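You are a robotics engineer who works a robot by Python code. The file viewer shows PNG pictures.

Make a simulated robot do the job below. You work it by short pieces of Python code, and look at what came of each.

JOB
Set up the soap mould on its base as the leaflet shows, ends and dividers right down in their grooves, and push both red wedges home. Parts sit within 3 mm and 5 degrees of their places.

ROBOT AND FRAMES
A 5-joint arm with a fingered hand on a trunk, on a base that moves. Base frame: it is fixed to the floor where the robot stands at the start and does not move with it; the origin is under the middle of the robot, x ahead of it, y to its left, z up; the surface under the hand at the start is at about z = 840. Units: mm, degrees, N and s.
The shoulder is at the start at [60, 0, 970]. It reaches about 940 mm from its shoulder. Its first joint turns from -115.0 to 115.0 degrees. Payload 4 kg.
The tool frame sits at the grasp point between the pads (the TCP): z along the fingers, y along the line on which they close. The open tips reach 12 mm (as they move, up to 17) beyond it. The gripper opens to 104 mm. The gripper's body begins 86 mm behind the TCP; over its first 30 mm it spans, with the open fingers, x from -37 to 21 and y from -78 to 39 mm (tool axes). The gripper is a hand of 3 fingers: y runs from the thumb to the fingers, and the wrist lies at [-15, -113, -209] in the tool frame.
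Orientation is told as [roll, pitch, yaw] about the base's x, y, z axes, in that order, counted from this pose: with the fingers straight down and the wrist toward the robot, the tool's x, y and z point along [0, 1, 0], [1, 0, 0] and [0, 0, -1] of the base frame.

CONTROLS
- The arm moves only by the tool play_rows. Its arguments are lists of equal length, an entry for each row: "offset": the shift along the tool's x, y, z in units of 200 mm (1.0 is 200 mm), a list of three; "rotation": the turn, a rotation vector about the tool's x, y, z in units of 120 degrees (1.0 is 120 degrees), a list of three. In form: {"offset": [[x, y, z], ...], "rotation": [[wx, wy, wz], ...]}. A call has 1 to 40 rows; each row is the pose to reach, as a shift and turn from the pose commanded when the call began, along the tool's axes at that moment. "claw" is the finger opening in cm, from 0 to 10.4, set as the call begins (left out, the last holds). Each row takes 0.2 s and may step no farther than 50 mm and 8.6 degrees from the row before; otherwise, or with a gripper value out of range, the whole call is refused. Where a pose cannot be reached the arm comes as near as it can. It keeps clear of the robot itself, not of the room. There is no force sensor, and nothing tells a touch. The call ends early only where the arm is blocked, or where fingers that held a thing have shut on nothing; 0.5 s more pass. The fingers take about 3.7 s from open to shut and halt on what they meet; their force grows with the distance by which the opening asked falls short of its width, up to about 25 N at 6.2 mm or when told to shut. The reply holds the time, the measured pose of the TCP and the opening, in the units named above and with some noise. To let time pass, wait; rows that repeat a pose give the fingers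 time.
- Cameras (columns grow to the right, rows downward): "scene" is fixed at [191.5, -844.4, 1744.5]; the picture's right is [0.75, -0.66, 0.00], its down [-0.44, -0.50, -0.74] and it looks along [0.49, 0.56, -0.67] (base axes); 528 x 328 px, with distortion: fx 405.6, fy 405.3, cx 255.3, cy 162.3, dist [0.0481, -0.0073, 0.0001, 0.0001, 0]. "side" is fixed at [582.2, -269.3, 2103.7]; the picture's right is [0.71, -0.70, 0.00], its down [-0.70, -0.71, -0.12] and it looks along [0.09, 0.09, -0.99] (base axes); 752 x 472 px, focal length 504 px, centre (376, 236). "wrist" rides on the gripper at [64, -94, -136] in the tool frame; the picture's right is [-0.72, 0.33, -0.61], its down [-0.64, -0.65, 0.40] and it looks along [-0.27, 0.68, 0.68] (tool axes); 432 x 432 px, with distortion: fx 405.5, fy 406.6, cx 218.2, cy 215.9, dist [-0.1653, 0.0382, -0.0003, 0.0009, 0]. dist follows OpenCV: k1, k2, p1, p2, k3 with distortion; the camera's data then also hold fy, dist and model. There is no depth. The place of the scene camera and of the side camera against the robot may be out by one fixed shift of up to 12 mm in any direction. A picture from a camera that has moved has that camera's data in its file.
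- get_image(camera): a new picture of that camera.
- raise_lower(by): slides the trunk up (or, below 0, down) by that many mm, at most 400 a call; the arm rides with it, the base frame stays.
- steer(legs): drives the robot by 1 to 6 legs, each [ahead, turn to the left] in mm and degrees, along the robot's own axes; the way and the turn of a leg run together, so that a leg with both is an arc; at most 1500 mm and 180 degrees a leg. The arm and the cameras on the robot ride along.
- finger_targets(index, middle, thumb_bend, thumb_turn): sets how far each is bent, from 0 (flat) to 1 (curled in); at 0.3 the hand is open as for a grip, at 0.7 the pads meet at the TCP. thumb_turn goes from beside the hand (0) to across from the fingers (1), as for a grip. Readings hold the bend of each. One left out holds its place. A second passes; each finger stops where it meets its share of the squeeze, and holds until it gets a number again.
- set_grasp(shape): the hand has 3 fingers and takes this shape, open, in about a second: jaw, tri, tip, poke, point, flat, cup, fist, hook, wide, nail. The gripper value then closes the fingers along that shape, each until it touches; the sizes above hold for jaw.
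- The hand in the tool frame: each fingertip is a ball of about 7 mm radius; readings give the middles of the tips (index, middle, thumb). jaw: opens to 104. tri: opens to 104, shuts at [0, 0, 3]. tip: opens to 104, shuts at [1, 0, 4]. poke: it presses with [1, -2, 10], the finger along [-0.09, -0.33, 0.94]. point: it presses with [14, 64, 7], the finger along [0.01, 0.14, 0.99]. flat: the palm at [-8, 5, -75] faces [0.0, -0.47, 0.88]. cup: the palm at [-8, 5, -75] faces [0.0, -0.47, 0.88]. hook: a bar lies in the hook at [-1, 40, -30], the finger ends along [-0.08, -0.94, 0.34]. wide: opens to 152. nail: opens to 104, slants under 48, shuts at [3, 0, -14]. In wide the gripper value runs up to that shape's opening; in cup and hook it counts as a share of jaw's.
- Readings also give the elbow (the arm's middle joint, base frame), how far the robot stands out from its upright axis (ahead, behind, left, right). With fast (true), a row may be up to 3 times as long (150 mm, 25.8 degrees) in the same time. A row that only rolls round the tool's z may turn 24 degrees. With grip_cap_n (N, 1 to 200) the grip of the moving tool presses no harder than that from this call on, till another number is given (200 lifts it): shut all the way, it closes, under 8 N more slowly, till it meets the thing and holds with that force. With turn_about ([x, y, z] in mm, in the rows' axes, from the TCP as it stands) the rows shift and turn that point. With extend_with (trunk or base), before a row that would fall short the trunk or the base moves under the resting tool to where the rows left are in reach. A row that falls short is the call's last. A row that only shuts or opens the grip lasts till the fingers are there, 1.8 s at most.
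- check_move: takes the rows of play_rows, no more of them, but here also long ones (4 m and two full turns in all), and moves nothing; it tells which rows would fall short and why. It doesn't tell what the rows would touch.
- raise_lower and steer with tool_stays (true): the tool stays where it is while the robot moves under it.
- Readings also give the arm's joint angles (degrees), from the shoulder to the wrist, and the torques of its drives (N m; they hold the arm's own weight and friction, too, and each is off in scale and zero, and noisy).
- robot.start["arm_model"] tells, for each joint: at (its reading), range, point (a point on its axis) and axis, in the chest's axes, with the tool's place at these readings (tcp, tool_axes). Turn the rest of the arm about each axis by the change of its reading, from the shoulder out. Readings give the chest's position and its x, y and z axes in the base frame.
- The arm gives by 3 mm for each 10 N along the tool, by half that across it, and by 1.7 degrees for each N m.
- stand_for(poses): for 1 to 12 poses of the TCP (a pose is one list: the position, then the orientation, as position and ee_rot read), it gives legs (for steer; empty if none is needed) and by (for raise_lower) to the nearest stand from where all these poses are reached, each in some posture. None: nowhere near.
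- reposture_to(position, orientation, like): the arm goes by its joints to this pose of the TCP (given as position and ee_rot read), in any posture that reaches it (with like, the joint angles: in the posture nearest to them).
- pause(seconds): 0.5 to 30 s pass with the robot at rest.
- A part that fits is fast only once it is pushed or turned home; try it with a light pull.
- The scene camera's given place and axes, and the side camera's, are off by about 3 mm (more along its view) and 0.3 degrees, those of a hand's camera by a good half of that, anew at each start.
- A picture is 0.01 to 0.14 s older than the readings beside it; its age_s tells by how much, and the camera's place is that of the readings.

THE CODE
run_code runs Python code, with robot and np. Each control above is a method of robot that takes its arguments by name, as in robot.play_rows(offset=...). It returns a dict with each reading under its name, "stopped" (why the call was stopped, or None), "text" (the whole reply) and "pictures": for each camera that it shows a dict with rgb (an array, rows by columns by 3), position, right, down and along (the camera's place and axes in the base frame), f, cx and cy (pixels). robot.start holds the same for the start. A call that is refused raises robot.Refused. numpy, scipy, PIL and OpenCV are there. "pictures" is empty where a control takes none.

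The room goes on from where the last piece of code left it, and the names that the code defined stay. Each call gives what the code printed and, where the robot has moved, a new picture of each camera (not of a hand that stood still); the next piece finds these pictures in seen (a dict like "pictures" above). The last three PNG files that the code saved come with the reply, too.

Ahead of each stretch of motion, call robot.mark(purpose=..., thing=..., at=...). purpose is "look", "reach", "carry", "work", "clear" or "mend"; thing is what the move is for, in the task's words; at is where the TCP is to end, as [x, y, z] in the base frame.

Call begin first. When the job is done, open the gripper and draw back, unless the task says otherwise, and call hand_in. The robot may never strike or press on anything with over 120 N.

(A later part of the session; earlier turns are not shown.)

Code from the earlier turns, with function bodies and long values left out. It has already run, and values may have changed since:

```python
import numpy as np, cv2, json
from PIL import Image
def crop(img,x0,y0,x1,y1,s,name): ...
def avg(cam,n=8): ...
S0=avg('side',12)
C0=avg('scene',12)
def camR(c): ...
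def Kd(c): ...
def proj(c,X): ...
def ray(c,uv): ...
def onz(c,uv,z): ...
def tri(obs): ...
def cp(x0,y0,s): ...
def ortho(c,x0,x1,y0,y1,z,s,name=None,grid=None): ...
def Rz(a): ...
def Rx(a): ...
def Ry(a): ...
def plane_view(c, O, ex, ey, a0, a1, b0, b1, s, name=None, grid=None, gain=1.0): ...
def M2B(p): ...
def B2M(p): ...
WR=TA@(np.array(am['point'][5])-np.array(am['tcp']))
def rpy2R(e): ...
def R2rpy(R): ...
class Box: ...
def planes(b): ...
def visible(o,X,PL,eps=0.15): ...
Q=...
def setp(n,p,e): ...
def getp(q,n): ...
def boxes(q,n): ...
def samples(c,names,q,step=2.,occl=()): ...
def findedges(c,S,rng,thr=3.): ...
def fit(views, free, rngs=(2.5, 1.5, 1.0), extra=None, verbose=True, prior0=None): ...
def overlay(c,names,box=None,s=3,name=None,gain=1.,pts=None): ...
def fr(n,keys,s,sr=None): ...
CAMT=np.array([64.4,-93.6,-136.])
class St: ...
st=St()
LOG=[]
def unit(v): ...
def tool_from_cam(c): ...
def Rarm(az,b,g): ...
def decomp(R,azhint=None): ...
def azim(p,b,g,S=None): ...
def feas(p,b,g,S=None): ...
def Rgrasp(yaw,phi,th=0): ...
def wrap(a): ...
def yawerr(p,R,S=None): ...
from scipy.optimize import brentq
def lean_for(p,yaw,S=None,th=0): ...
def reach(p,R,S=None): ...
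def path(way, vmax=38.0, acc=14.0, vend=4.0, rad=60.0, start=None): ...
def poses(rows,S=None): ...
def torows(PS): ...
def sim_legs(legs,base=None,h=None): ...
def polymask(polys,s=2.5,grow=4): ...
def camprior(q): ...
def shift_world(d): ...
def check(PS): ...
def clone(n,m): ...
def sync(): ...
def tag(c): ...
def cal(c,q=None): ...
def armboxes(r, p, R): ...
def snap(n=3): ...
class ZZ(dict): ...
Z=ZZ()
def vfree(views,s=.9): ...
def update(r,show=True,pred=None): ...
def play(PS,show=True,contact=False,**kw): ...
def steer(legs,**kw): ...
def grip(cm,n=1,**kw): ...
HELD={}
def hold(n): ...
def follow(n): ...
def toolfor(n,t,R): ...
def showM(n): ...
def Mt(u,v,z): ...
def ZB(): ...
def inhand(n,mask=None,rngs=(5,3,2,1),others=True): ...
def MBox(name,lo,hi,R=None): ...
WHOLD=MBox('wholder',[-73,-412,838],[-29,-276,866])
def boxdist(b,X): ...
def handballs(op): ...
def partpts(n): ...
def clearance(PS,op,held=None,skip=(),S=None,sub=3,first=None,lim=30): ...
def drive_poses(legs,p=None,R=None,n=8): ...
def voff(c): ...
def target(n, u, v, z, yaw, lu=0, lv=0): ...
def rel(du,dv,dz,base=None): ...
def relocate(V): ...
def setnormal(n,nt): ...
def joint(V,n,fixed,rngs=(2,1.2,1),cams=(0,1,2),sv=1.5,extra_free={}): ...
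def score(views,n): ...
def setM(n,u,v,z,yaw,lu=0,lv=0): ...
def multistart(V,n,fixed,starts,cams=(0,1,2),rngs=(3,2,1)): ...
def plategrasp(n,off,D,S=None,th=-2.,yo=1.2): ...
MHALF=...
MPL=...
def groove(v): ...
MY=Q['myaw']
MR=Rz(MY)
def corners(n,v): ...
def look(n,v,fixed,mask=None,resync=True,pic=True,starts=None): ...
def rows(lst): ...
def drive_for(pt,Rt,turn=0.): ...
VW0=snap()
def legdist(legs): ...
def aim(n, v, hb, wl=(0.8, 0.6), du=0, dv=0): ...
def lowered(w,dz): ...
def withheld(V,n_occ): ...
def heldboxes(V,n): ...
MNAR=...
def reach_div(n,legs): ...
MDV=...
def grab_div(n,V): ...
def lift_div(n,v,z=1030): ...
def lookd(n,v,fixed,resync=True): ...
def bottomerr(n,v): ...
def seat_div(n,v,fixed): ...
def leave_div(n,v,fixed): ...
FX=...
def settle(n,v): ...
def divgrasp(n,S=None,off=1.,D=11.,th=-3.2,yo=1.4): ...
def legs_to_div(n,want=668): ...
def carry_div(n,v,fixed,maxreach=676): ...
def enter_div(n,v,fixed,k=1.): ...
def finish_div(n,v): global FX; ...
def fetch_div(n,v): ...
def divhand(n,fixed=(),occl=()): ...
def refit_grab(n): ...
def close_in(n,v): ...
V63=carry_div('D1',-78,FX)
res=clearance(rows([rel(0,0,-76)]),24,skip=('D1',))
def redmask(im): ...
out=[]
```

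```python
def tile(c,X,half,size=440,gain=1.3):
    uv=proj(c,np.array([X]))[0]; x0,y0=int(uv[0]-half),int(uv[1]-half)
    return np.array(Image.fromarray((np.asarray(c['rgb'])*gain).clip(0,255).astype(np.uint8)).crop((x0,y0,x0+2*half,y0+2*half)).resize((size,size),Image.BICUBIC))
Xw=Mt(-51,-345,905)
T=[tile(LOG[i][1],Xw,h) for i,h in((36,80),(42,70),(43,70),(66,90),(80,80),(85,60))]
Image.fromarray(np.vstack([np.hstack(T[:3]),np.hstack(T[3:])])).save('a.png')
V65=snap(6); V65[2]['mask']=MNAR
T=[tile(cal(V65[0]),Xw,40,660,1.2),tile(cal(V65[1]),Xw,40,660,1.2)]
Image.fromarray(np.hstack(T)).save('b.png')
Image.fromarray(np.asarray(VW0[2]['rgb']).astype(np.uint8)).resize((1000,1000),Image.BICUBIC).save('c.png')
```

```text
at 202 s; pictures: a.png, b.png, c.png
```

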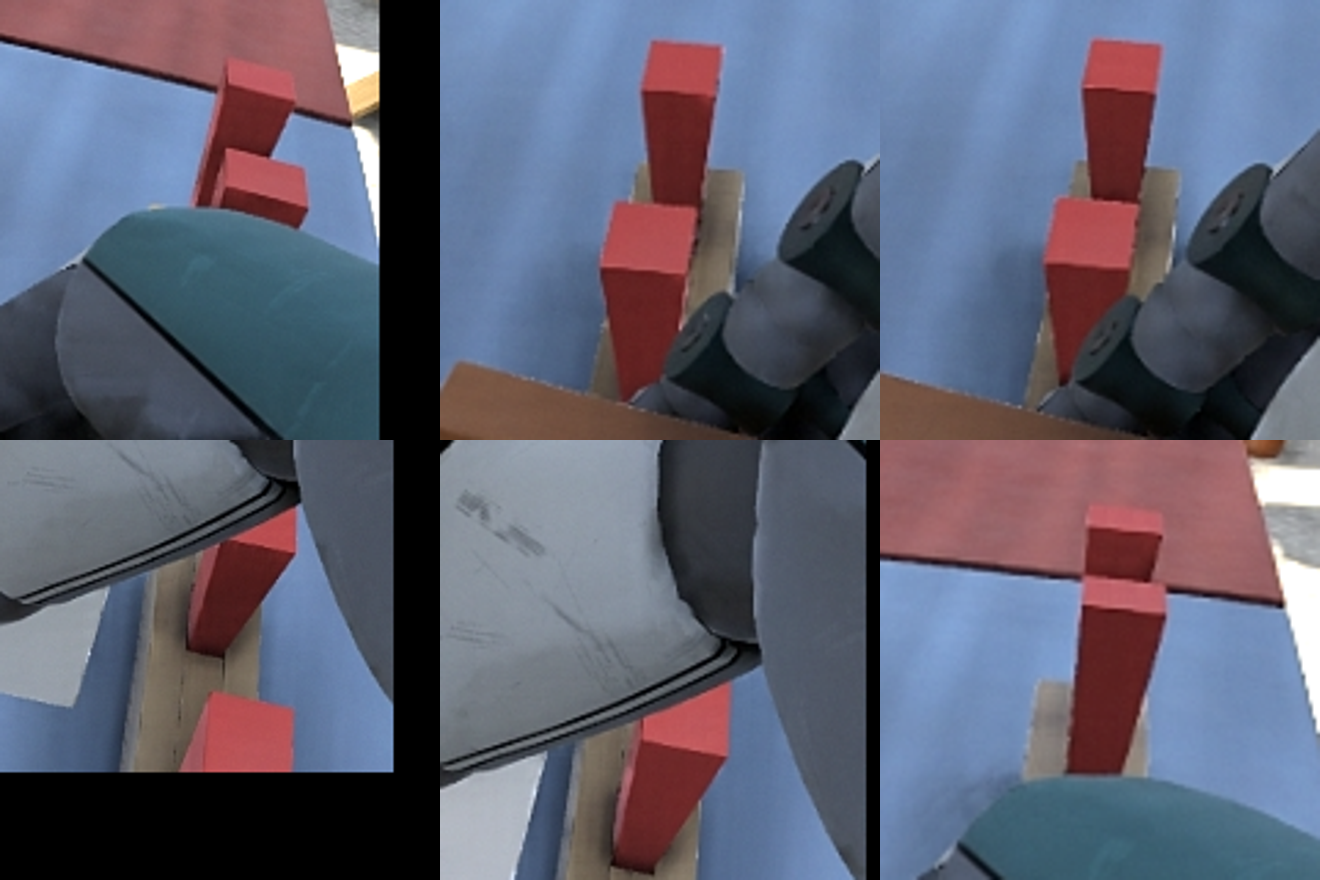

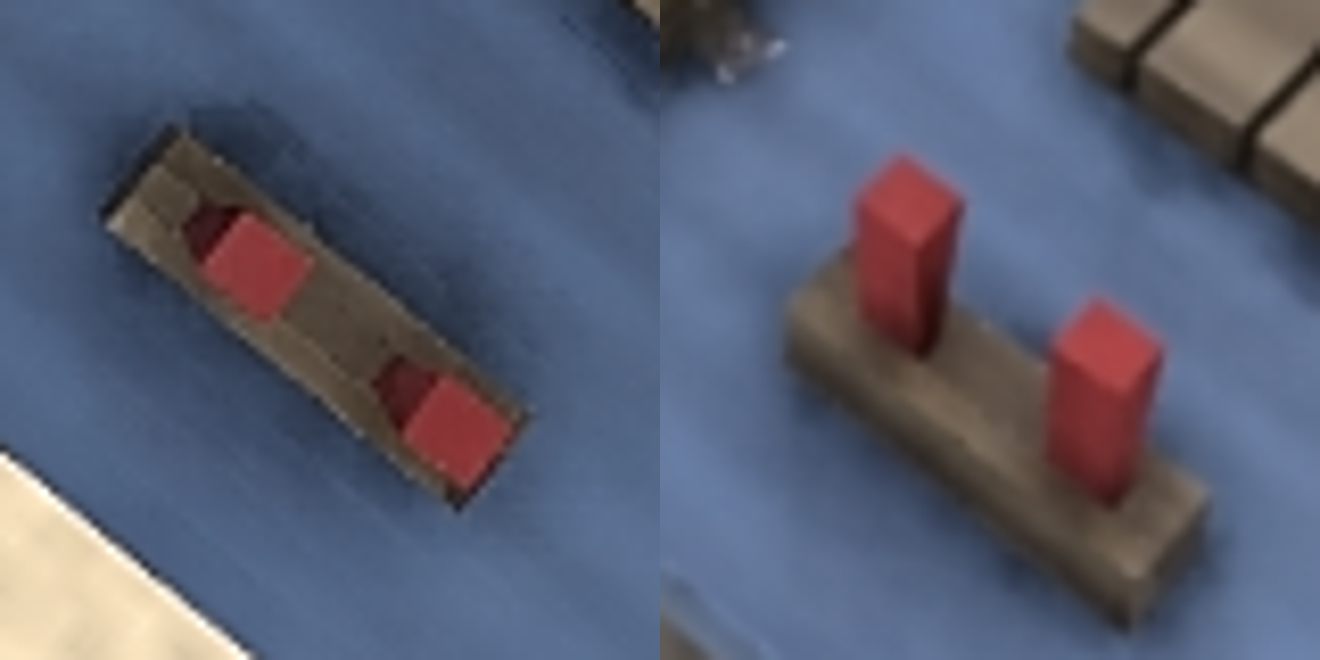

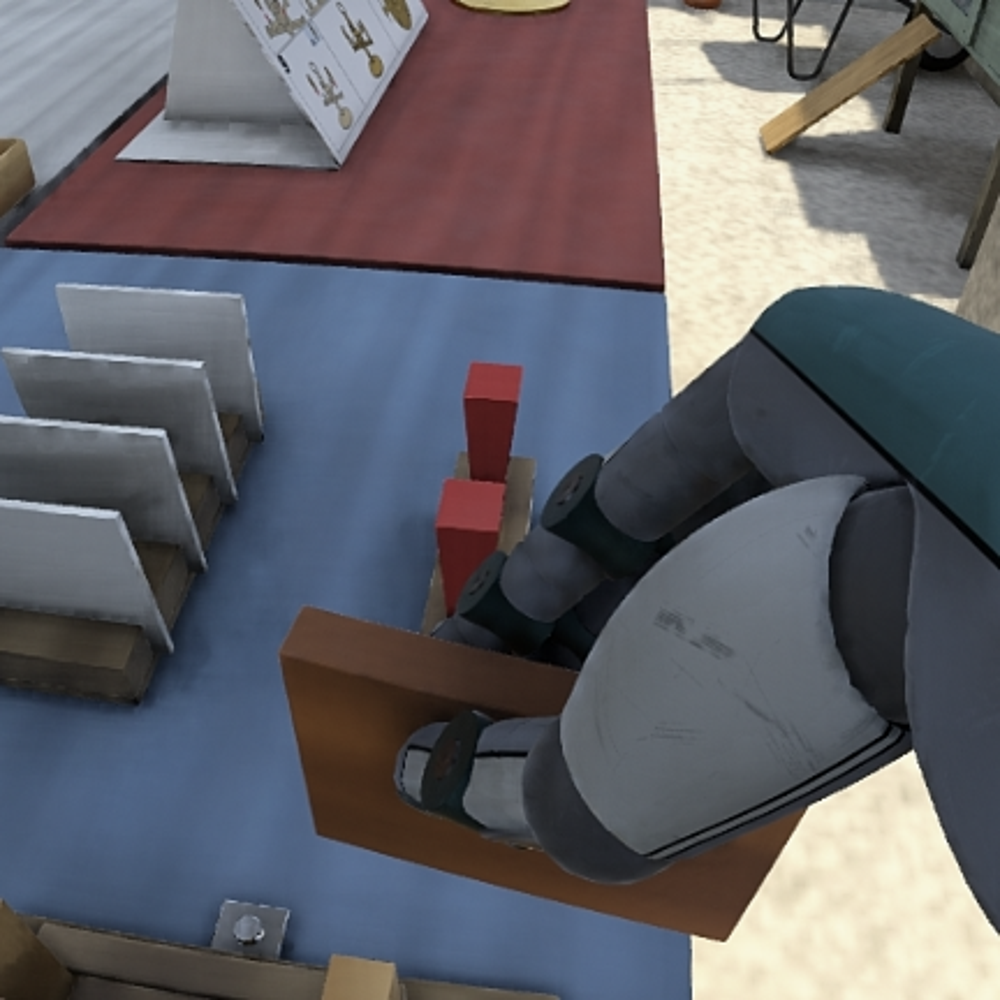

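```python
from scipy.ndimage import binary_dilation
def logview(i):
    r,w=LOG[i]; c=dict(w); c['cam']='wrist'; pc,R=tool_from_cam(w); p=(pc+np.array(r['position']))/2; c['tool']=(p,R); c['position']=p+R@CAMT; tag(c)
    c['mask']=~binary_dilation(redmask(c['rgb']),iterations=7)|MDV|MNAR; return c
WV={i:logview(i) for i in(35,36,42,43,59,66,73,80,85,96)}
for n,v in(('W1',-313),('W2',-384)): setM(n,-51,v,937,0)
def wtiles(name,idx=((36,80),(42,70),(43,70),(66,90),(80,80),(85,60))):
    T=[]
    for i,h in idx:
        uv=proj(cal(WV[i]),np.array([Xw]))[0].astype(int); T.append(cv2.resize(overlay(WV[i],['W1','W2'],(uv[0]-h,uv[1]-h,uv[0]+h,uv[1]+h),480/(2*h),None,1.3),(480,480)))
    Image.fromarray(np.vstack([np.hstack(T[:3]),np.hstack(T[3:])])).save(name)
for c in WV.values(): c['occl']=[WHOLD]
wtiles('a.png'); print(B2M(WHOLD.V[0]),B2M(WHOLD.V[7]))
```

```text
[ -72.3  -411.23  838.  ] [ -28.26 -275.24  866.  ]
at 202 s; pictures: a.png
```

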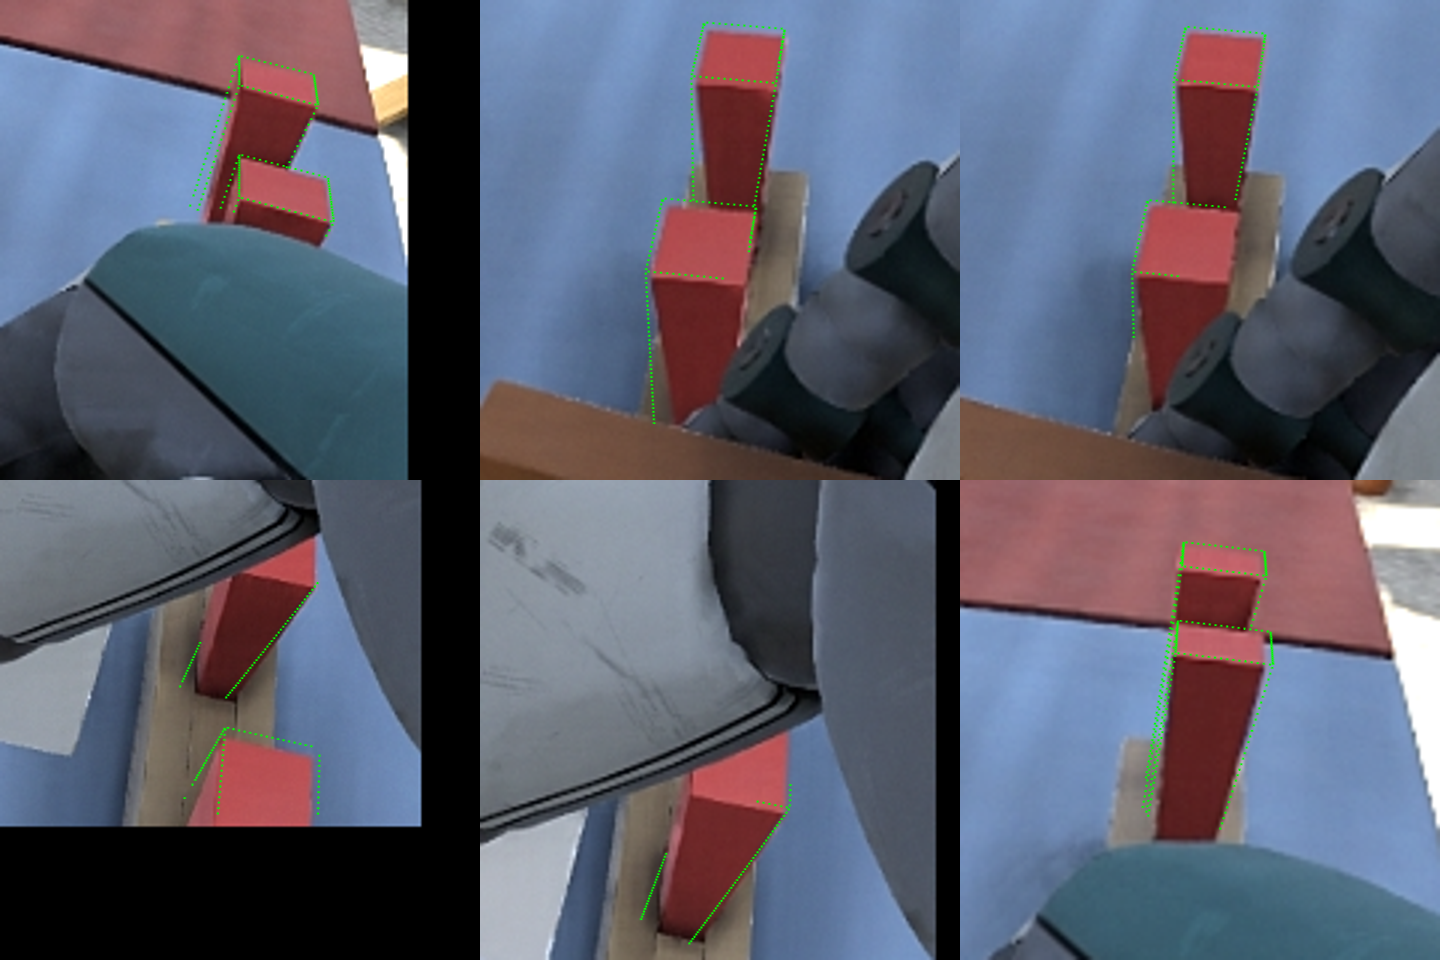

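```python
for n,v in(('W1',-313),('W2',-384)): setM(n,-51,v,935.5,0,3,0)
Q['WT']=10.5; Q['Wt']=12
for c in V65[:2]: c['occl']=list(c['occl'])+[WHOLD]
vw=[(c,['W1','W2']) for c in list(WV.values())+V65[:2]]
fit(vw,{**vfree(vw,1.2),**fr('W1','xyz',3),**fr('W2','xyz',3)},(3,2),prior0=Z,verbose=False)
fit(vw,{**vfree(vw,1.2),**fr('W1','xyzrpw',3,3),**fr('W2','xyzrpw',3,3),'WT':2,'WW':2,'Wt':5},(2,1.5,1,1),prior0=Z)
showM('W1');showM('W2'); wtiles('a.png'); print('taper deg',np.degrees(np.arctan(Q['Wt']/Q['WH'])))
```

```text
v87.x=-0.31(0.21) v87.y=0.25(1.03) v87.z=0.09(0.54) v88.x=0.10(0.21) v88.y=0.52(1.03) v88.z=-0.40(0.54) v89.x=1.20(0.28) v89.y=0.99(0.78) v89.z=-0.06(0.73) v90.x=0.83(0.27) v90.y=0.76(0.80) v90.z=-1.04(0.74) v91.x=0.80(0.24) v91.y=0.00(1.15) v91.z=-0.26(0.52) v92.x=-0.52(0.26) v92.y=0.44(0.61) v92.z=0.32(0.95) v93.x=0.53(0.22) v93.y=0.19(1.13) v93.z=-0.91(0.52) v94.x=0.11(0.25) v94.y=0.46(0.69) v94.z=0.17(0.97) v95.x=-0.76(0.22) v95.y=-0.15(1.10) v95.z=-0.20(0.52) v96.x=-0.20(0.22) v96.y=-0.61(1.08) v96.z=0.57(0.54) W1.x=607.78(0.19) W1.y=-475.46(0.27) W1.z=936.76(0.39) W1.r=0.07(0.42) W1.p=4.19(0.17) W1.w=6.24(0.29) W2.x=615.31(0.20) W2.y=-544.76(0.31) W2.z=936.83(0.40) W2.r=-0.25(0.47) W2.p=3.97(0.18) W2.w=6.17(0.27) WT=10.46(0.05) WW=11.64(0.13) Wt=13.29(0.35)
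n,med|r| [(94, 0.29), (94, 0.28), (105, 0.3), (77, 0.16), (104, 0.27), (79, 0.21), (117, 0.29), (51, 0.22), (92, 0.15), (91, 0.26), (96, 0.16), (114, 0.17)]
W1 M pos [ -50.45 -310.5   936.76] yaw -0.28 top leans (u,v) deg [ 4.19 -0.09]
W2 M pos [ -50.84 -380.21  936.83] yaw -0.34 top leans (u,v) deg [3.97 0.23]
taper deg 8.399924429474906
at 202 s; pictures: a.png
```

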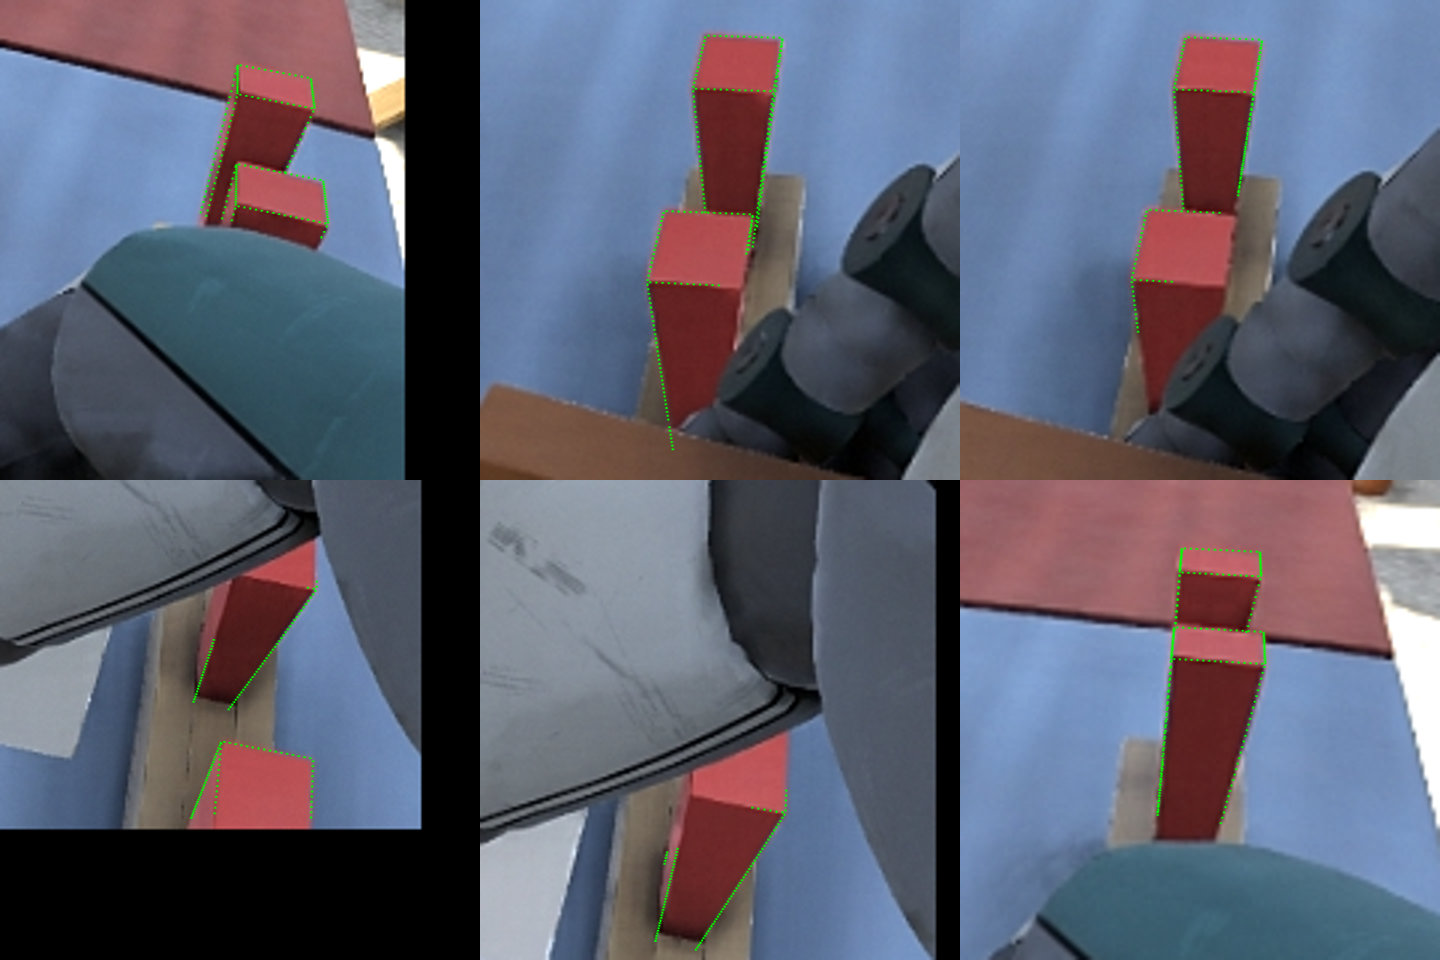

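```python
boxes0=boxes
Q['Wt2']=6.5; Q['Wt']=6.5; Q['kt']=0.
def boxes(q,n):
    B=boxes0(q,n)
    if n[0]=='W':
        t,R=getp(q,n); B[0].V[[4,6]]-=R[:,0]*q['Wt2']
    if n=='M':
        for k in(4,10): B[k].V[[4,6]]+=Rz(q['myaw'])[:,0]*q['kt']
    return B
print([ (B2M(b.V[0]).round(1),B2M(b.V[7]).round(1)) for b in boxes(Q,'M')])
for n,v in(('W1',-310.5),('W2',-380.2)): setM(n,-50.6,v,936.8,-.3,0,0)
WH2=MBox('wholder',[-70,-411,838],[-31,-280,872]); print(B2M(WH2.V[0]),B2M(WH2.V[7]))
for c in WV.values(): c['occl']=[WH2]
fit(vw,{**vfree(vw,1.2),**fr('W1','xyzrpw',3,3),**fr('W2','xyzrpw',3,3),'WT':2,'WW':2,'Wt':5,'Wt2':5},(1.5,1,1),prior0=Z)
showM('W1');showM('W2'); wtiles('a.png')
```

```text
[(array([ -95.1, -179.8,  839.5]), array([ 95.1, 179.8, 856.4])), (array([ 68.9,  89.1, 856.4]), array([ 89.7, 118.9, 911.1])), (array([-31. , 142.5, 856.4]), array([ 51. , 161.3, 869.8])), (array([-47.3, 161.3, 856.4]), array([ 68. , 173.9, 869.8])), (array([-90. ,  90.7, 856.4]), array([-63.6, 117.3, 911.1])), (array([-90. , 117.3, 856.4]), array([-50.5, 123.9, 911.1])), (array([-90. ,  84.1, 856.4]), array([-50.5,  90.7, 911.1])), (array([  68.9, -118.9,  856.4]), array([ 89.7, -89.1, 911.1])), (array([ -31. , -161.3,  856.4]), array([  51. , -142.5,  869.8])), (array([ -47.3, -173.9,  856.4]), array([  68. , -161.3,  869.8])), (array([ -90. , -117.3,  856.4]), array([-63.6, -90.7, 911.1])), (array([-90. , -90.7, 856.4]), array([-50.5, -84.1, 911.1])), (array([ -90. , -123.9,  856.4]), array([ -50.5, -117.3,  911.1]))]
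[ -70. -411.  838.] [ -31. -280.  872.]
v87.x=-0.24(0.21) v87.y=0.13(0.99) v87.z=-0.11(0.52) v88.x=0.14(0.21) v88.y=0.38(0.99) v88.z=-0.56(0.52) v89.x=1.23(0.28) v89.y=1.09(0.75) v89.z=0.15(0.71) v90.x=0.89(0.27) v90.y=0.77(0.80) v90.z=-0.88(0.72) v91.x=0.70(0.24) v91.y=-0.01(1.14) v91.z=-0.21(0.50) v92.x=-0.54(0.26) v92.y=0.33(0.60) v92.z=0.00(0.93) v93.x=0.47(0.23) v93.y=0.24(1.12) v93.z=-0.90(0.51) v94.x=-0.02(0.25) v94.y=0.57(0.68) v94.z=-0.14(0.96) v95.x=-0.86(0.22) v95.y=-0.07(1.09) v95.z=-0.22(0.50) v96.x=-0.18(0.22) v96.y=-0.56(1.07) v96.z=0.58(0.52) W1.x=607.74(0.19) W1.y=-475.42(0.26) W1.z=936.76(0.39) W1.r=0.03(0.36) W1.p=-0.19(0.49) W1.w=6.56(0.29) W2.x=615.43(0.20) W2.y=-544.83(0.30) W2.z=936.84(0.39) W2.r=-0.08(0.44) W2.p=-0.37(0.50) W2.w=6.25(0.26) WT=10.54(0.05) WW=11.70(0.12) Wt=6.72(0.78) Wt2=7.26(0.79)
n,med|r| [(94, 0.11), (93, 0.11), (103, 0.18), (76, 0.13), (101, 0.21), (75, 0.12), (111, 0.29), (44, 0.13), (94, 0.13), (91, 0.17), (96, 0.16), (115, 0.17)]
W1 M pos [ -50.49 -310.46  936.76] yaw 0.04 top leans (u,v) deg [-0.19 -0.03]
W2 M pos [ -50.73 -380.29  936.84] yaw -0.26 top leans (u,v) deg [-0.37  0.09]
at 202 s; pictures: a.png
```

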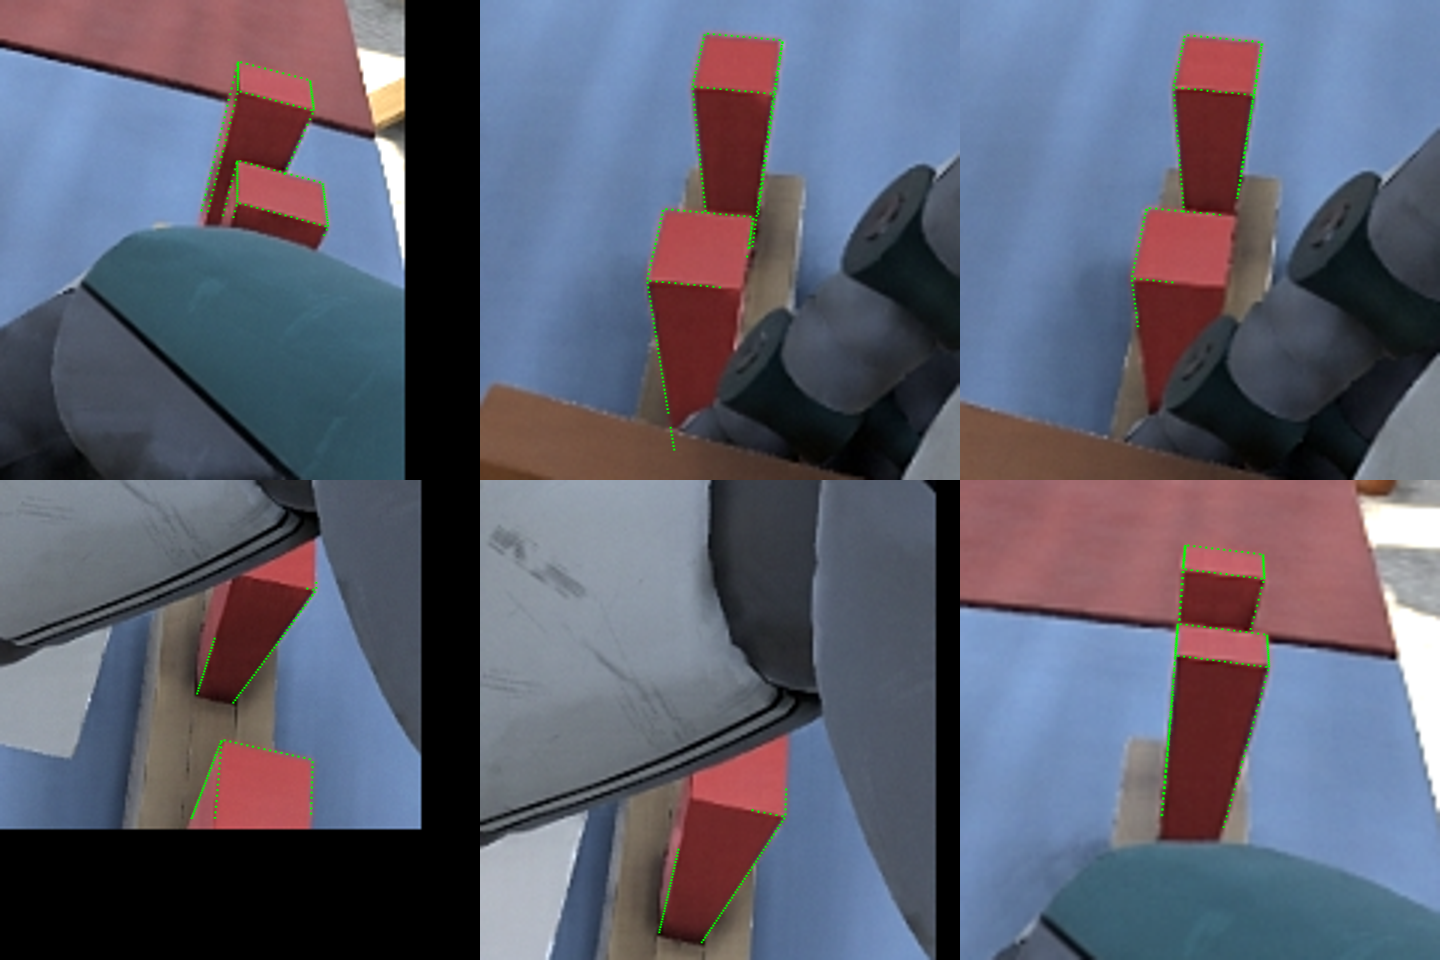

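```python
cand=[]
for i,(r,w) in enumerate(LOG):
    c=dict(w)
    for s in(1,-1):
        X=np.array([Mt(-60,s*104,911),Mt(-60,s*104-13,885)]); Y=(X-np.array(c['position']))@camR(c).T; uv=proj(c,X)
        ok=(Y[:,2]>20)&(np.hypot(Y[:,0],Y[:,1])<Y[:,2])&(uv>3).all(1)&(uv<429).all(1)
        if ok.all() and not (MDV|MNAR)[uv[:,1].astype(int),uv[:,0].astype(int)].any(): cand.append((i,s)); print(i,s,r['time'],B2M(np.array(c['position'])).round(0),Y[0,2].round(0))
```

```text
23 1 53.9 [-139.  134.  980.] 99.0
24 1 55.5 [-138.  134.  974.] 96.0
25 1 56.7 [-138.  134.  974.] 96.0
35 -1 85.0 [  -4.  -32. 1059.] 142.0
36 -1 86.4 [  -4.  -32. 1059.] 142.0
41 -1 97.7 [  -3.    8. 1156.] 238.0
44 -1 107.3 [-104.  232. 1161.] 418.0
45 1 109.5 [  -4.  225. 1136.] 231.0
47 -1 112.6 [  -6.  224. 1062.] 326.0
49 1 115.3 [  -4.  212. 1141.] 227.0
59 1 135.6 [ -22.  183. 1066.] 152.0
60 1 136.7 [ -20.  184. 1067.] 152.0
94 -1 196.7 [ -29.   29. 1140.] 236.0
95 -1 197.9 [ -30.   29. 1130.] 229.0
98 -1 202.1 [ -26.   29. 1119.] 221.0
at 202 s; pictures: none, as the robot has not moved
```

```python
def gam(im,g=.55): return (255*(im/255.)**g).astype(np.uint8)
T=[gam(tile(LOG[i][1],Mt(-60,s*104,900),h,480,1.)) for i,s,h in((24,1,130),(36,-1,100),(41,-1,60),(49,1,60),(60,1,100),(98,-1,60))]
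Image.fromarray(np.vstack([np.hstack(T[:3]),np.hstack(T[3:])])).save('a.png')
T=[gam(tile(cal(c),Mt(-60,s*104,890),22,480,1.),.7) for c in(S0,C0) for s in(1,-1)]
Image.fromarray(np.vstack([np.hstack(T[:2]),np.hstack(T[2:])])).save('b.png')
```

```text
at 202 s; pictures: a.png, b.png
```

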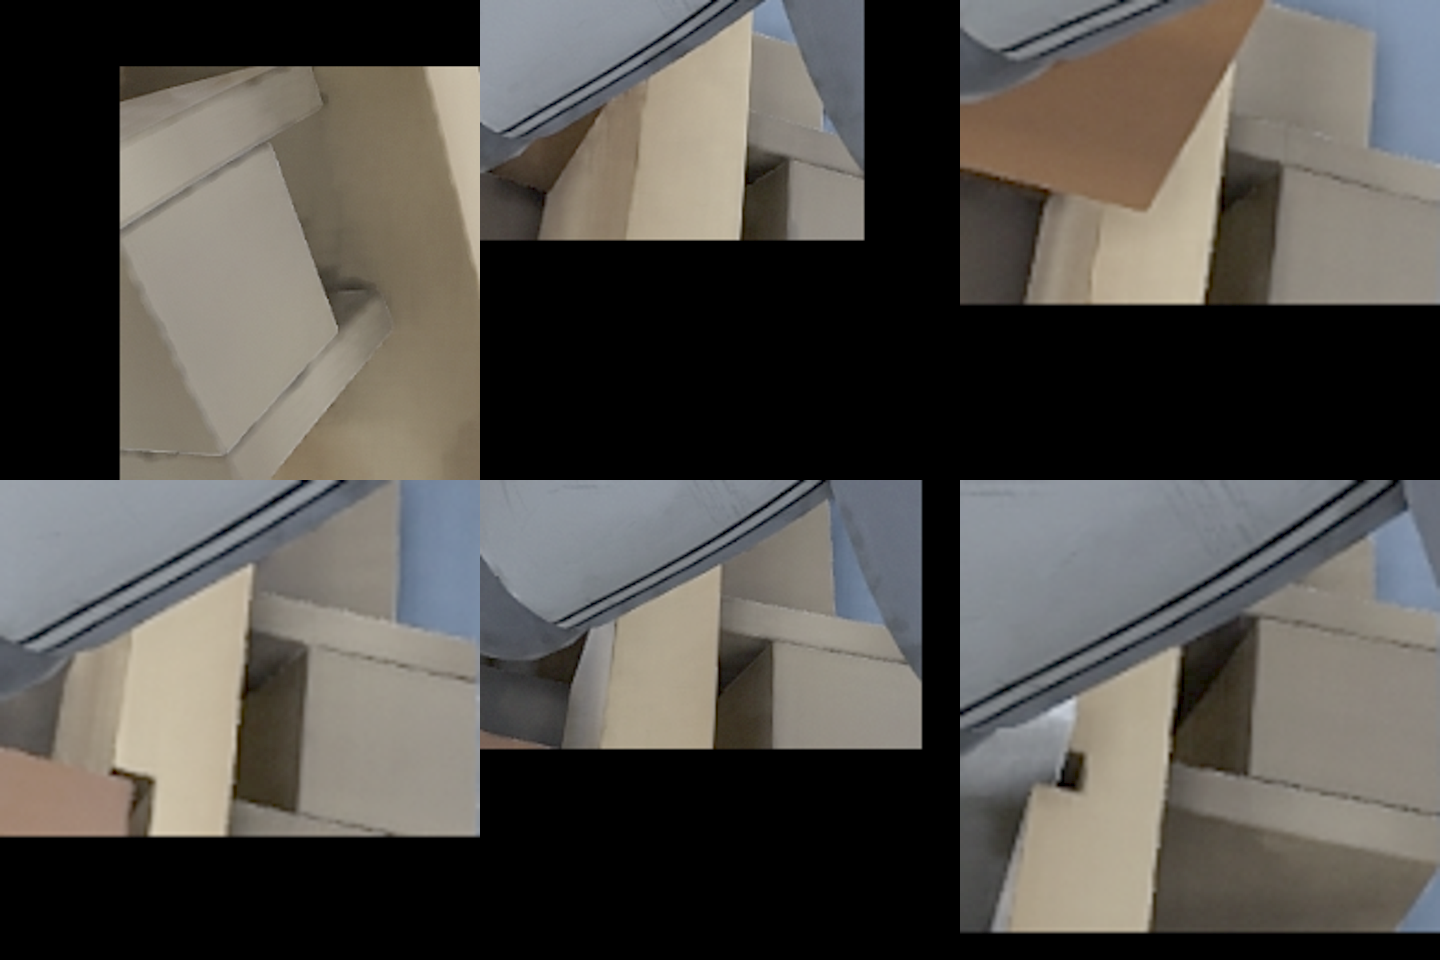

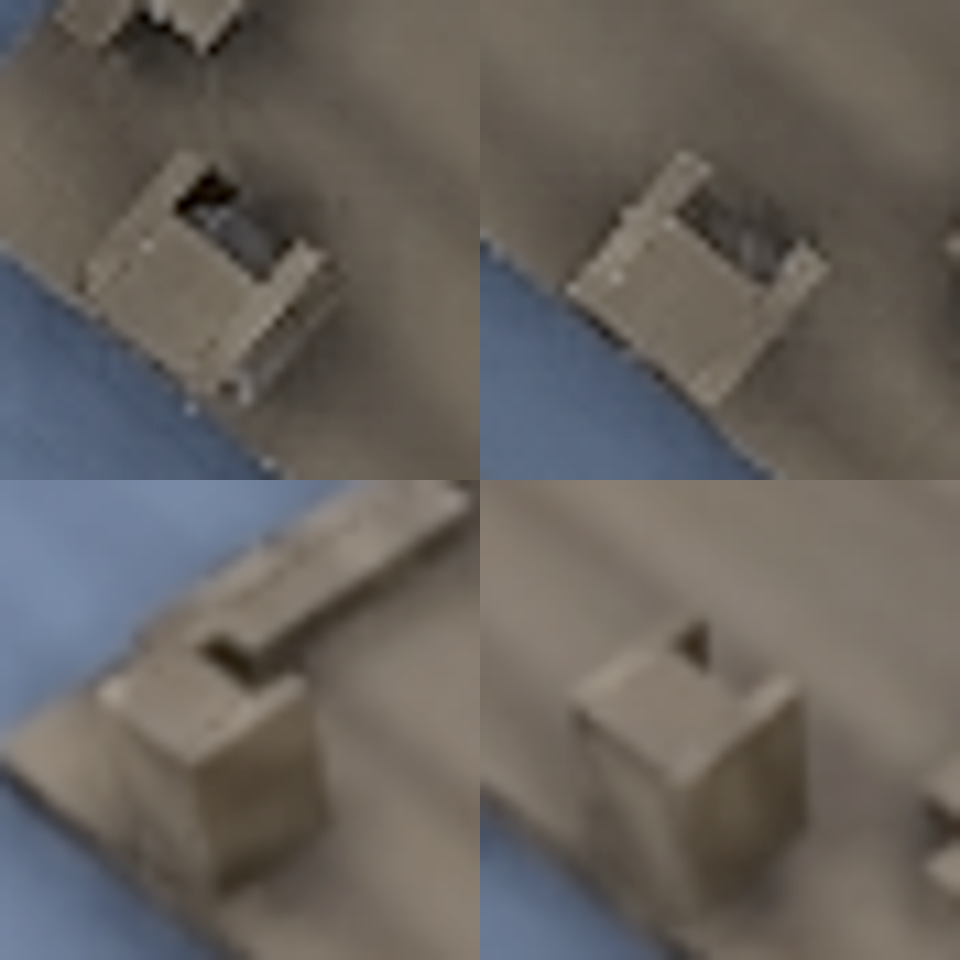

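```python
KV=[]
for i,s in((36,-1),(49,1),(60,1),(98,-1),(94,-1)):
    c=logview(i); c['mask']=MDV|MNAR|MPL; c['rgb0']=c['rgb']; KV.append((c,s))
    fit([(c,['A','B','M'])],fr(c['id'],'xyz',1.5),(2,1),prior0=Z,verbose=False); print(voff(c))
    c['rgb']=gam(np.asarray(c['rgb0'],float),.5)
T=[plane_view(cal(c),Mt(0,s*104-13.3,0),MR[:,0],[0,0,1],-75,-45,850,920,10,None,5,1.6) for c,s in KV]
Image.fromarray(np.hstack(T)).save('a.png')
```

```text
[ 0.03  1.36 -0.81]
[0.26 1.2  0.66]
[-0.19  1.79 -1.22]
[-0.89  1.72 -1.59]
[-0.18  1.4  -0.68]
at 202 s; pictures: a.png
```

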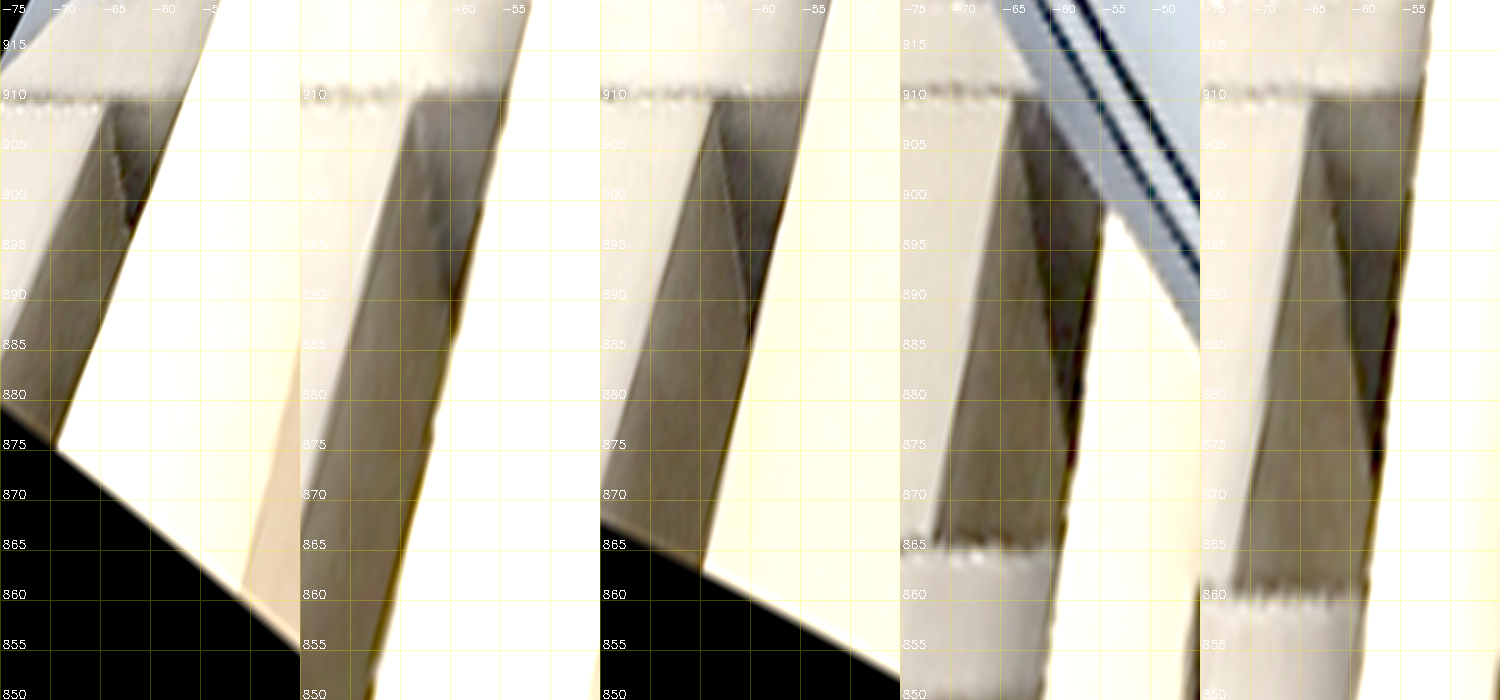

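```python
Q['kt']=8.65; Q['kum']=-63.7; Q['WH']=80.; Q['Wt']=Q['Wt2']=80*np.tan(np.radians(4.5))
setM('W1',-50.5,-310.4,936.8,-.1); setM('W2',-50.7,-380.3,936.8,-.1)
WHOLD=WH2
def wgrasp(n,S=None,D=11.,th=-2.5,tipc=np.array([1.,-.5,3.]),tw=0.):
    # pinch across the wedge's parallel faces, the tips' middle D below its top
    t,R=getp(Q,n); c=t-R[:,2]*D; Ru=Rz(MY-90)
    def pose(f): Rt=Ru@Rgrasp(0,f,th)@Rz(tw); return c-Rt@tipc,Rt
    f=brentq(lambda f:yawerr(*pose(f),S),-70,70); return pose(f)+(f,)
T=[]
for d in(100,180,260,340,420):
    b,h,S=sim_legs([[d,0]]); p,R,f=wgrasp('W1',S); t,Rn=getp(Q,'W1'); HELD['W1']=(R.T@(t-p),R.T@Rn)
    out=[d,'lean %.1f reach %.0f'%(f,reach(p,R,S)),B2M(np.r_[b,0])[:2].round(0)]
    for v in(104,-104):
        pt,Rt=toolfor('W1',Mt(-63.4,v,995),MR@Ry(-4.5)); d2=brentq(lambda d:yawerr(pt,Rt,sim_legs([[d,0]])[2]),-700,700); b2,_,S2=sim_legs([[d2,0]]); out+=[v,round(d2),B2M(np.r_[b2,0])[:2].round(0),round(reach(pt-[0,0,58],Rt,S2))]
    print(*out)
    q0=dict(Q); setM('W1',-63.4,-104,995,0,-4.5)
    c=dict(V63[2]); Rc=camR(c)@V63[2]['tool'][1]@Rt.T; c['right'],c['down'],c['along']=Rc; c['position']=pt+Rt@CAMT; c.pop('id'); c['mask']=None; c['occl']=[]
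    c['rgb']=np.where(MNAR[...,None],V65[2]['rgb'],0); T.append(overlay(c,FX+['W1'],(30,160,400,432),1.9)); Q.update(q0)
Image.fromarray(np.vstack([np.hstack(T[:2]),np.hstack(T[2:4])])).save('a.png')
```

```text
100 lean 25.9 reach 640 [-462.  437.] 104 -255 [-499.  790.] 593 -104 -3 [-473.  539.] 542
180 lean 28.7 reach 562 [-453.  357.] 104 -196 [-493.  731.] 535 -104 53 [-467.  484.] 488
260 lean 32.4 reach 484 [-445.  277.] 104 -134 [-486.  669.] 475 -104 111 [-461.  426.] 432
340 lean 37.5 reach 406 [-437.  198.] 104 -69 [-480.  605.] 412 -104 171 [-454.  366.] 372
420 lean 45.3 reach 327 [-428.  118.] 104 -2 [-472.  538.] 347 -104 234 [-448.  304.] 312
at 202 s; pictures: a.png
```

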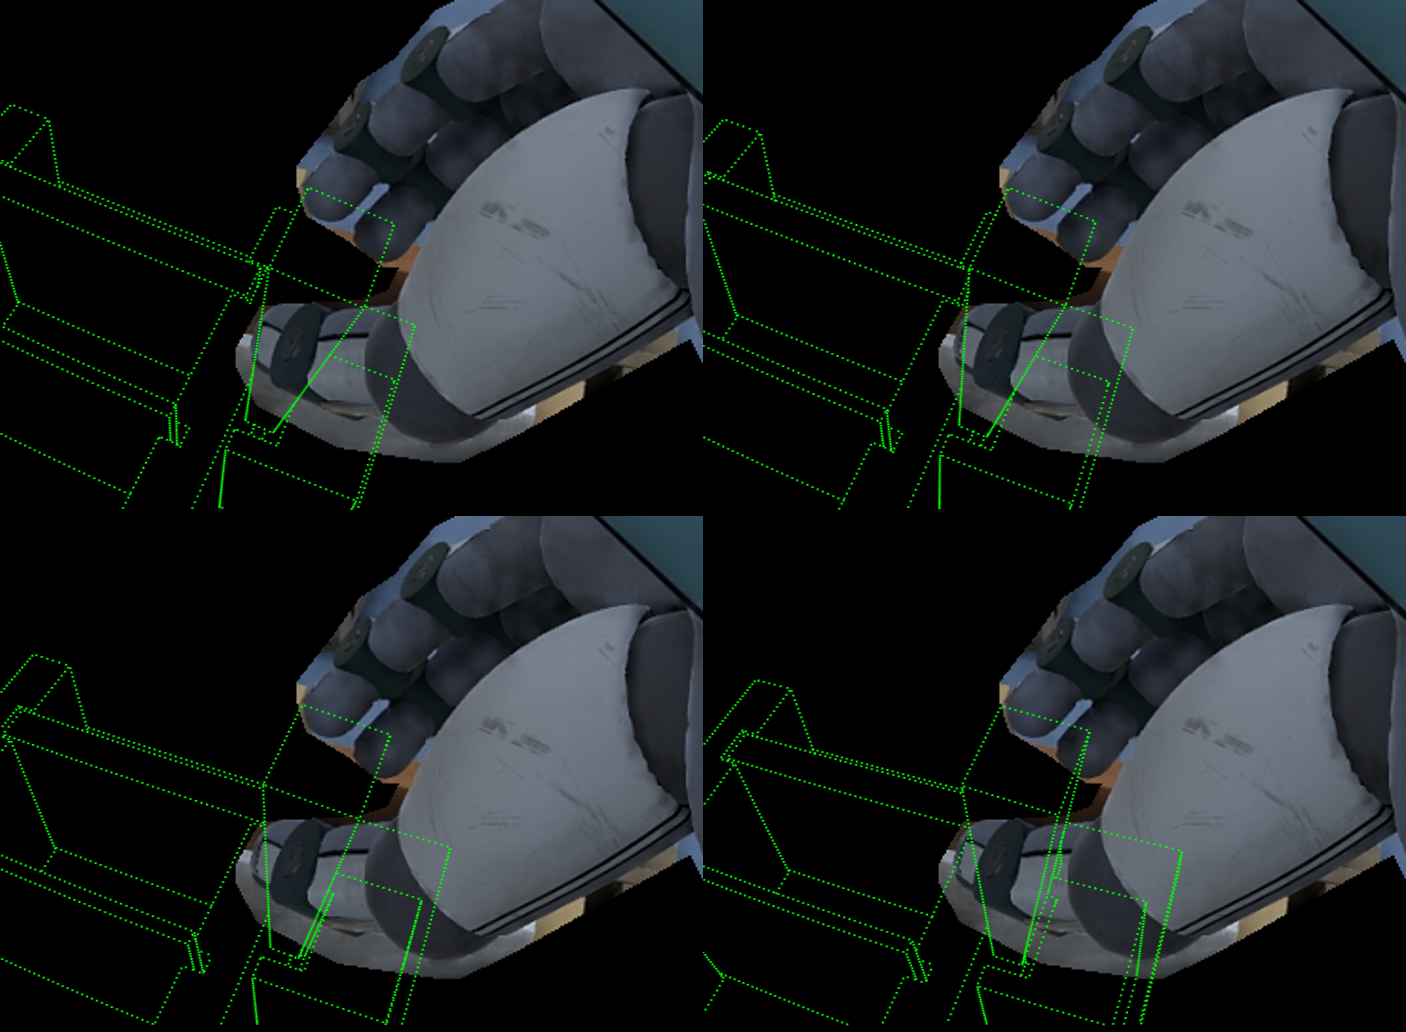

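```python
legs=[[130,0]]
clearance([st.cmd],104); PS,SS=drive_poses(legs); res=clearance(PS,104,S=SS,lim=50); print(legdist([[0,0]]+legs))
assert min([v[0] for v in res.values()]+[99])>15
p,R,f=wgrasp('W1',sim_legs(legs)[2]); robot.mark(purpose='reach',thing='red wedge',at=p.tolist())
r=robot.set_grasp(shape='tip'); update(r); print(r['text'])
steer(legs)
```

```text
clearance {'hand-D2': (27.8, 1)} rows 1 max reach 537
clearance {'hand-E1': (41.5, 7), 'hand-D2': (27.4, 1), 'hand-D1': (27.4, 4), 'hand-B': (46.3, 8)} rows 8 max reach 537
363.76467192120583
t 203.0 stopped None | p [ 645.16 -237.81  982.66] M [ 13.66 -78.63 982.66] rpy [ 42.79  -4.38 -85.92] grip 99.0
  base M [-472.23  536.  ] h -84.00 S [-463.99  477.84 1089.4 ] e 3.5 q [-31.7, 40.1, 0.0, 91.6, 0.0, -9.0, 53.6] tq [0.82, -18.72, 0.29, -5.49, 0.26, -0.74, 0.04] tips [[0.2, 58.1, 2.5], [-9.4, -4.0, -45.4], [-1.4, -58.4, 1.9]]
time: 203.0
position: [644.4, -239.0, 982.8]
ee_rot: [42.8, -4.3, -85.9]
grip_width: 99.0
shape: tip
bend: [0.3, 0.91, 0.33, 0.98]
fingertips: [[0.2, 58.1, 2.5], [-9.4, -4.0, -45.4], [-1.4, -58.4, 1.9]]
joint angles: [-31.7, 40.1, 0.0, 91.6, 0.0, -9.0, 53.6]
joint torques: [0.82, -18.72, 0.29, -5.49, 0.26, -0.74, 0.04]
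elbow: [280.6, 81.6, 1324.5]
trunk travel left (down, up): [-603.0, 387.0]
robot x, y, heading: [89.1, 317.7, -77.4]
stands out: [730.0, 286.0, 437.0, 326.0]
chest position: [96.2, 317.7, 1089.4]
chest axes: [[0.2168, -0.9762, 0.0], [0.9762, 0.2168, -0.0002], [0.0002, 0.0, 1.0]]
t 204.5 stopped None | p [ 672.44 -360.73  983.93] M [  26.81 -203.85  983.93] rpy [ 42.77  -4.36 -85.81] grip 103.7
  base M [-456.26  408.41] h -83.86 S [-449.2   349.25 1089.5 ] e 1.2 q [-31.6, 40.0, 0.0, 91.6, 0.0, -8.9, 53.6] tq [0.58, -18.46, 0.07, -5.6, 0.26, -0.74, 0.07] tips [[0.2, 58.1, 2.5], [-8.9, -3.8, -46.5], [1.2, -59.7, 2.3]]
at 205 s; pictures: scene, wrist, side
```

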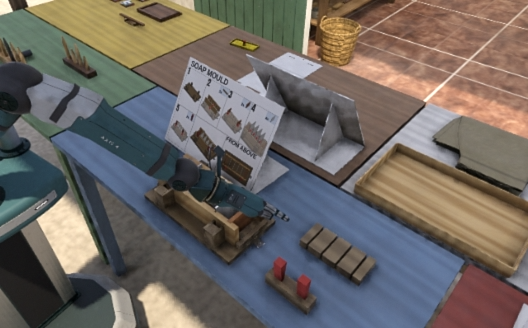

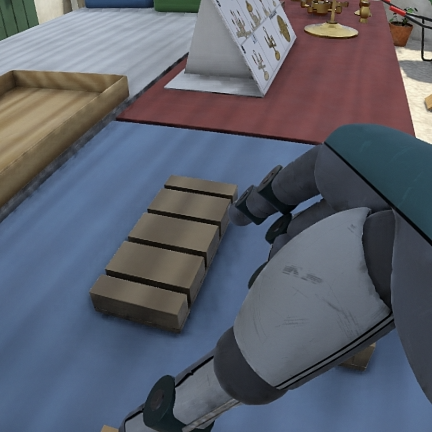

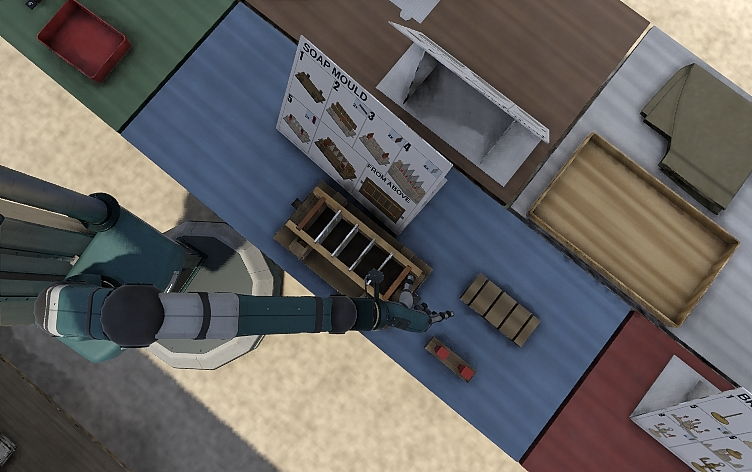

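```python
handballs_jaw=handballs
def handballs(op):
    y=op/2+7.5; out=[]
    def cap(a,b,r0,r1=None):
        a=np.array(a,float);b=np.array(b,float); n=max(2,int(np.linalg.norm(b-a)/6))
        for t in np.linspace(0,1,n): out.append(np.r_[a+t*(b-a),r0+t*((r1 or r0)-r0)])
    cap([1,y,4],[2,y*.8+18,-16],7,9); cap([2,y*.8+18,-16],[6,y*.45+33,-40],9,10); cap([6,y*.45+33,-40],[9,25,-78],10,13)
    cap([-9,-4,-46],[-11,12,-28],7,9); cap([-11,12,-28],[-13,34,-36],9,10); cap([-13,34,-36],[-14,25,-78],10,13)
    cap([1,-y,3],[1,-y*.85-13,-17],7,10); cap([1,-y*.85-13,-17],[3,-y*.45-23,-50],10,13); cap([3,-y*.45-23,-50],[3,-35,-100],14,21)
    cap([-8,15,-92],[-12,-55,-130],26,36); cap([-12,-55,-135],WR,38,45); cap([68,-102,-144],[20,-80,-160],20,12)
    return np.array(out)
def over_wedge(n,op=40):
    p,R,f=wgrasp(n); az,b_,g_=decomp(R); print('lean',f,reach(p,R))
    PS=poses(path([(p+[0,0,58],b_,g_,22),(p+[0,0,32],b_,g_)],vmax=22,acc=10)); res=clearance(PS,op); assert min([v[0] for v in res.values()]+[99])>6 and reach(p,R)<685
    play(PS,claw=4.0); V=snap(); V[2]['mask']=MHALF; V[2]['occl']=[WHOLD]; return V
V66=over_wedge('W1',70)
overlay(V66[2],['W1','W2'],(100,160,400,432),4,'a.png',1.1);
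```

```text
lean 26.56747215105057 611.7581138651323
clearance {'hand-W2': (20.2, 11), 'hand-W1': (29.4, 11)} rows 11 max reach 614
t 207.1 stopped None | p [ 606.03 -476.41  959.69] M [ -52.3  -311.24  959.69] rpy [ 26.67  -2.18 -84.6 ] grip 40.4
  base M [-456.29  408.62] h -83.85 S [-450.22  348.77 1089.9 ] e -0.6 q [-22.3, 50.6, 0.0, 68.6, 0.0, 14.5, 38.3] tq [1.0, -20.99, 0.19, -6.07, 0.26, -0.7, 0.03] tips [[-0.2, 26.9, 4.1], [-8.9, -3.8, -46.5], [0.2, -27.7, 2.9]]
  meas-cmd (M) [ 0.79 -0.84 -0.64] rot [ 0.06 -0.09  0.01]
at 207 s; pictures: scene, wrist, side, a.png
```

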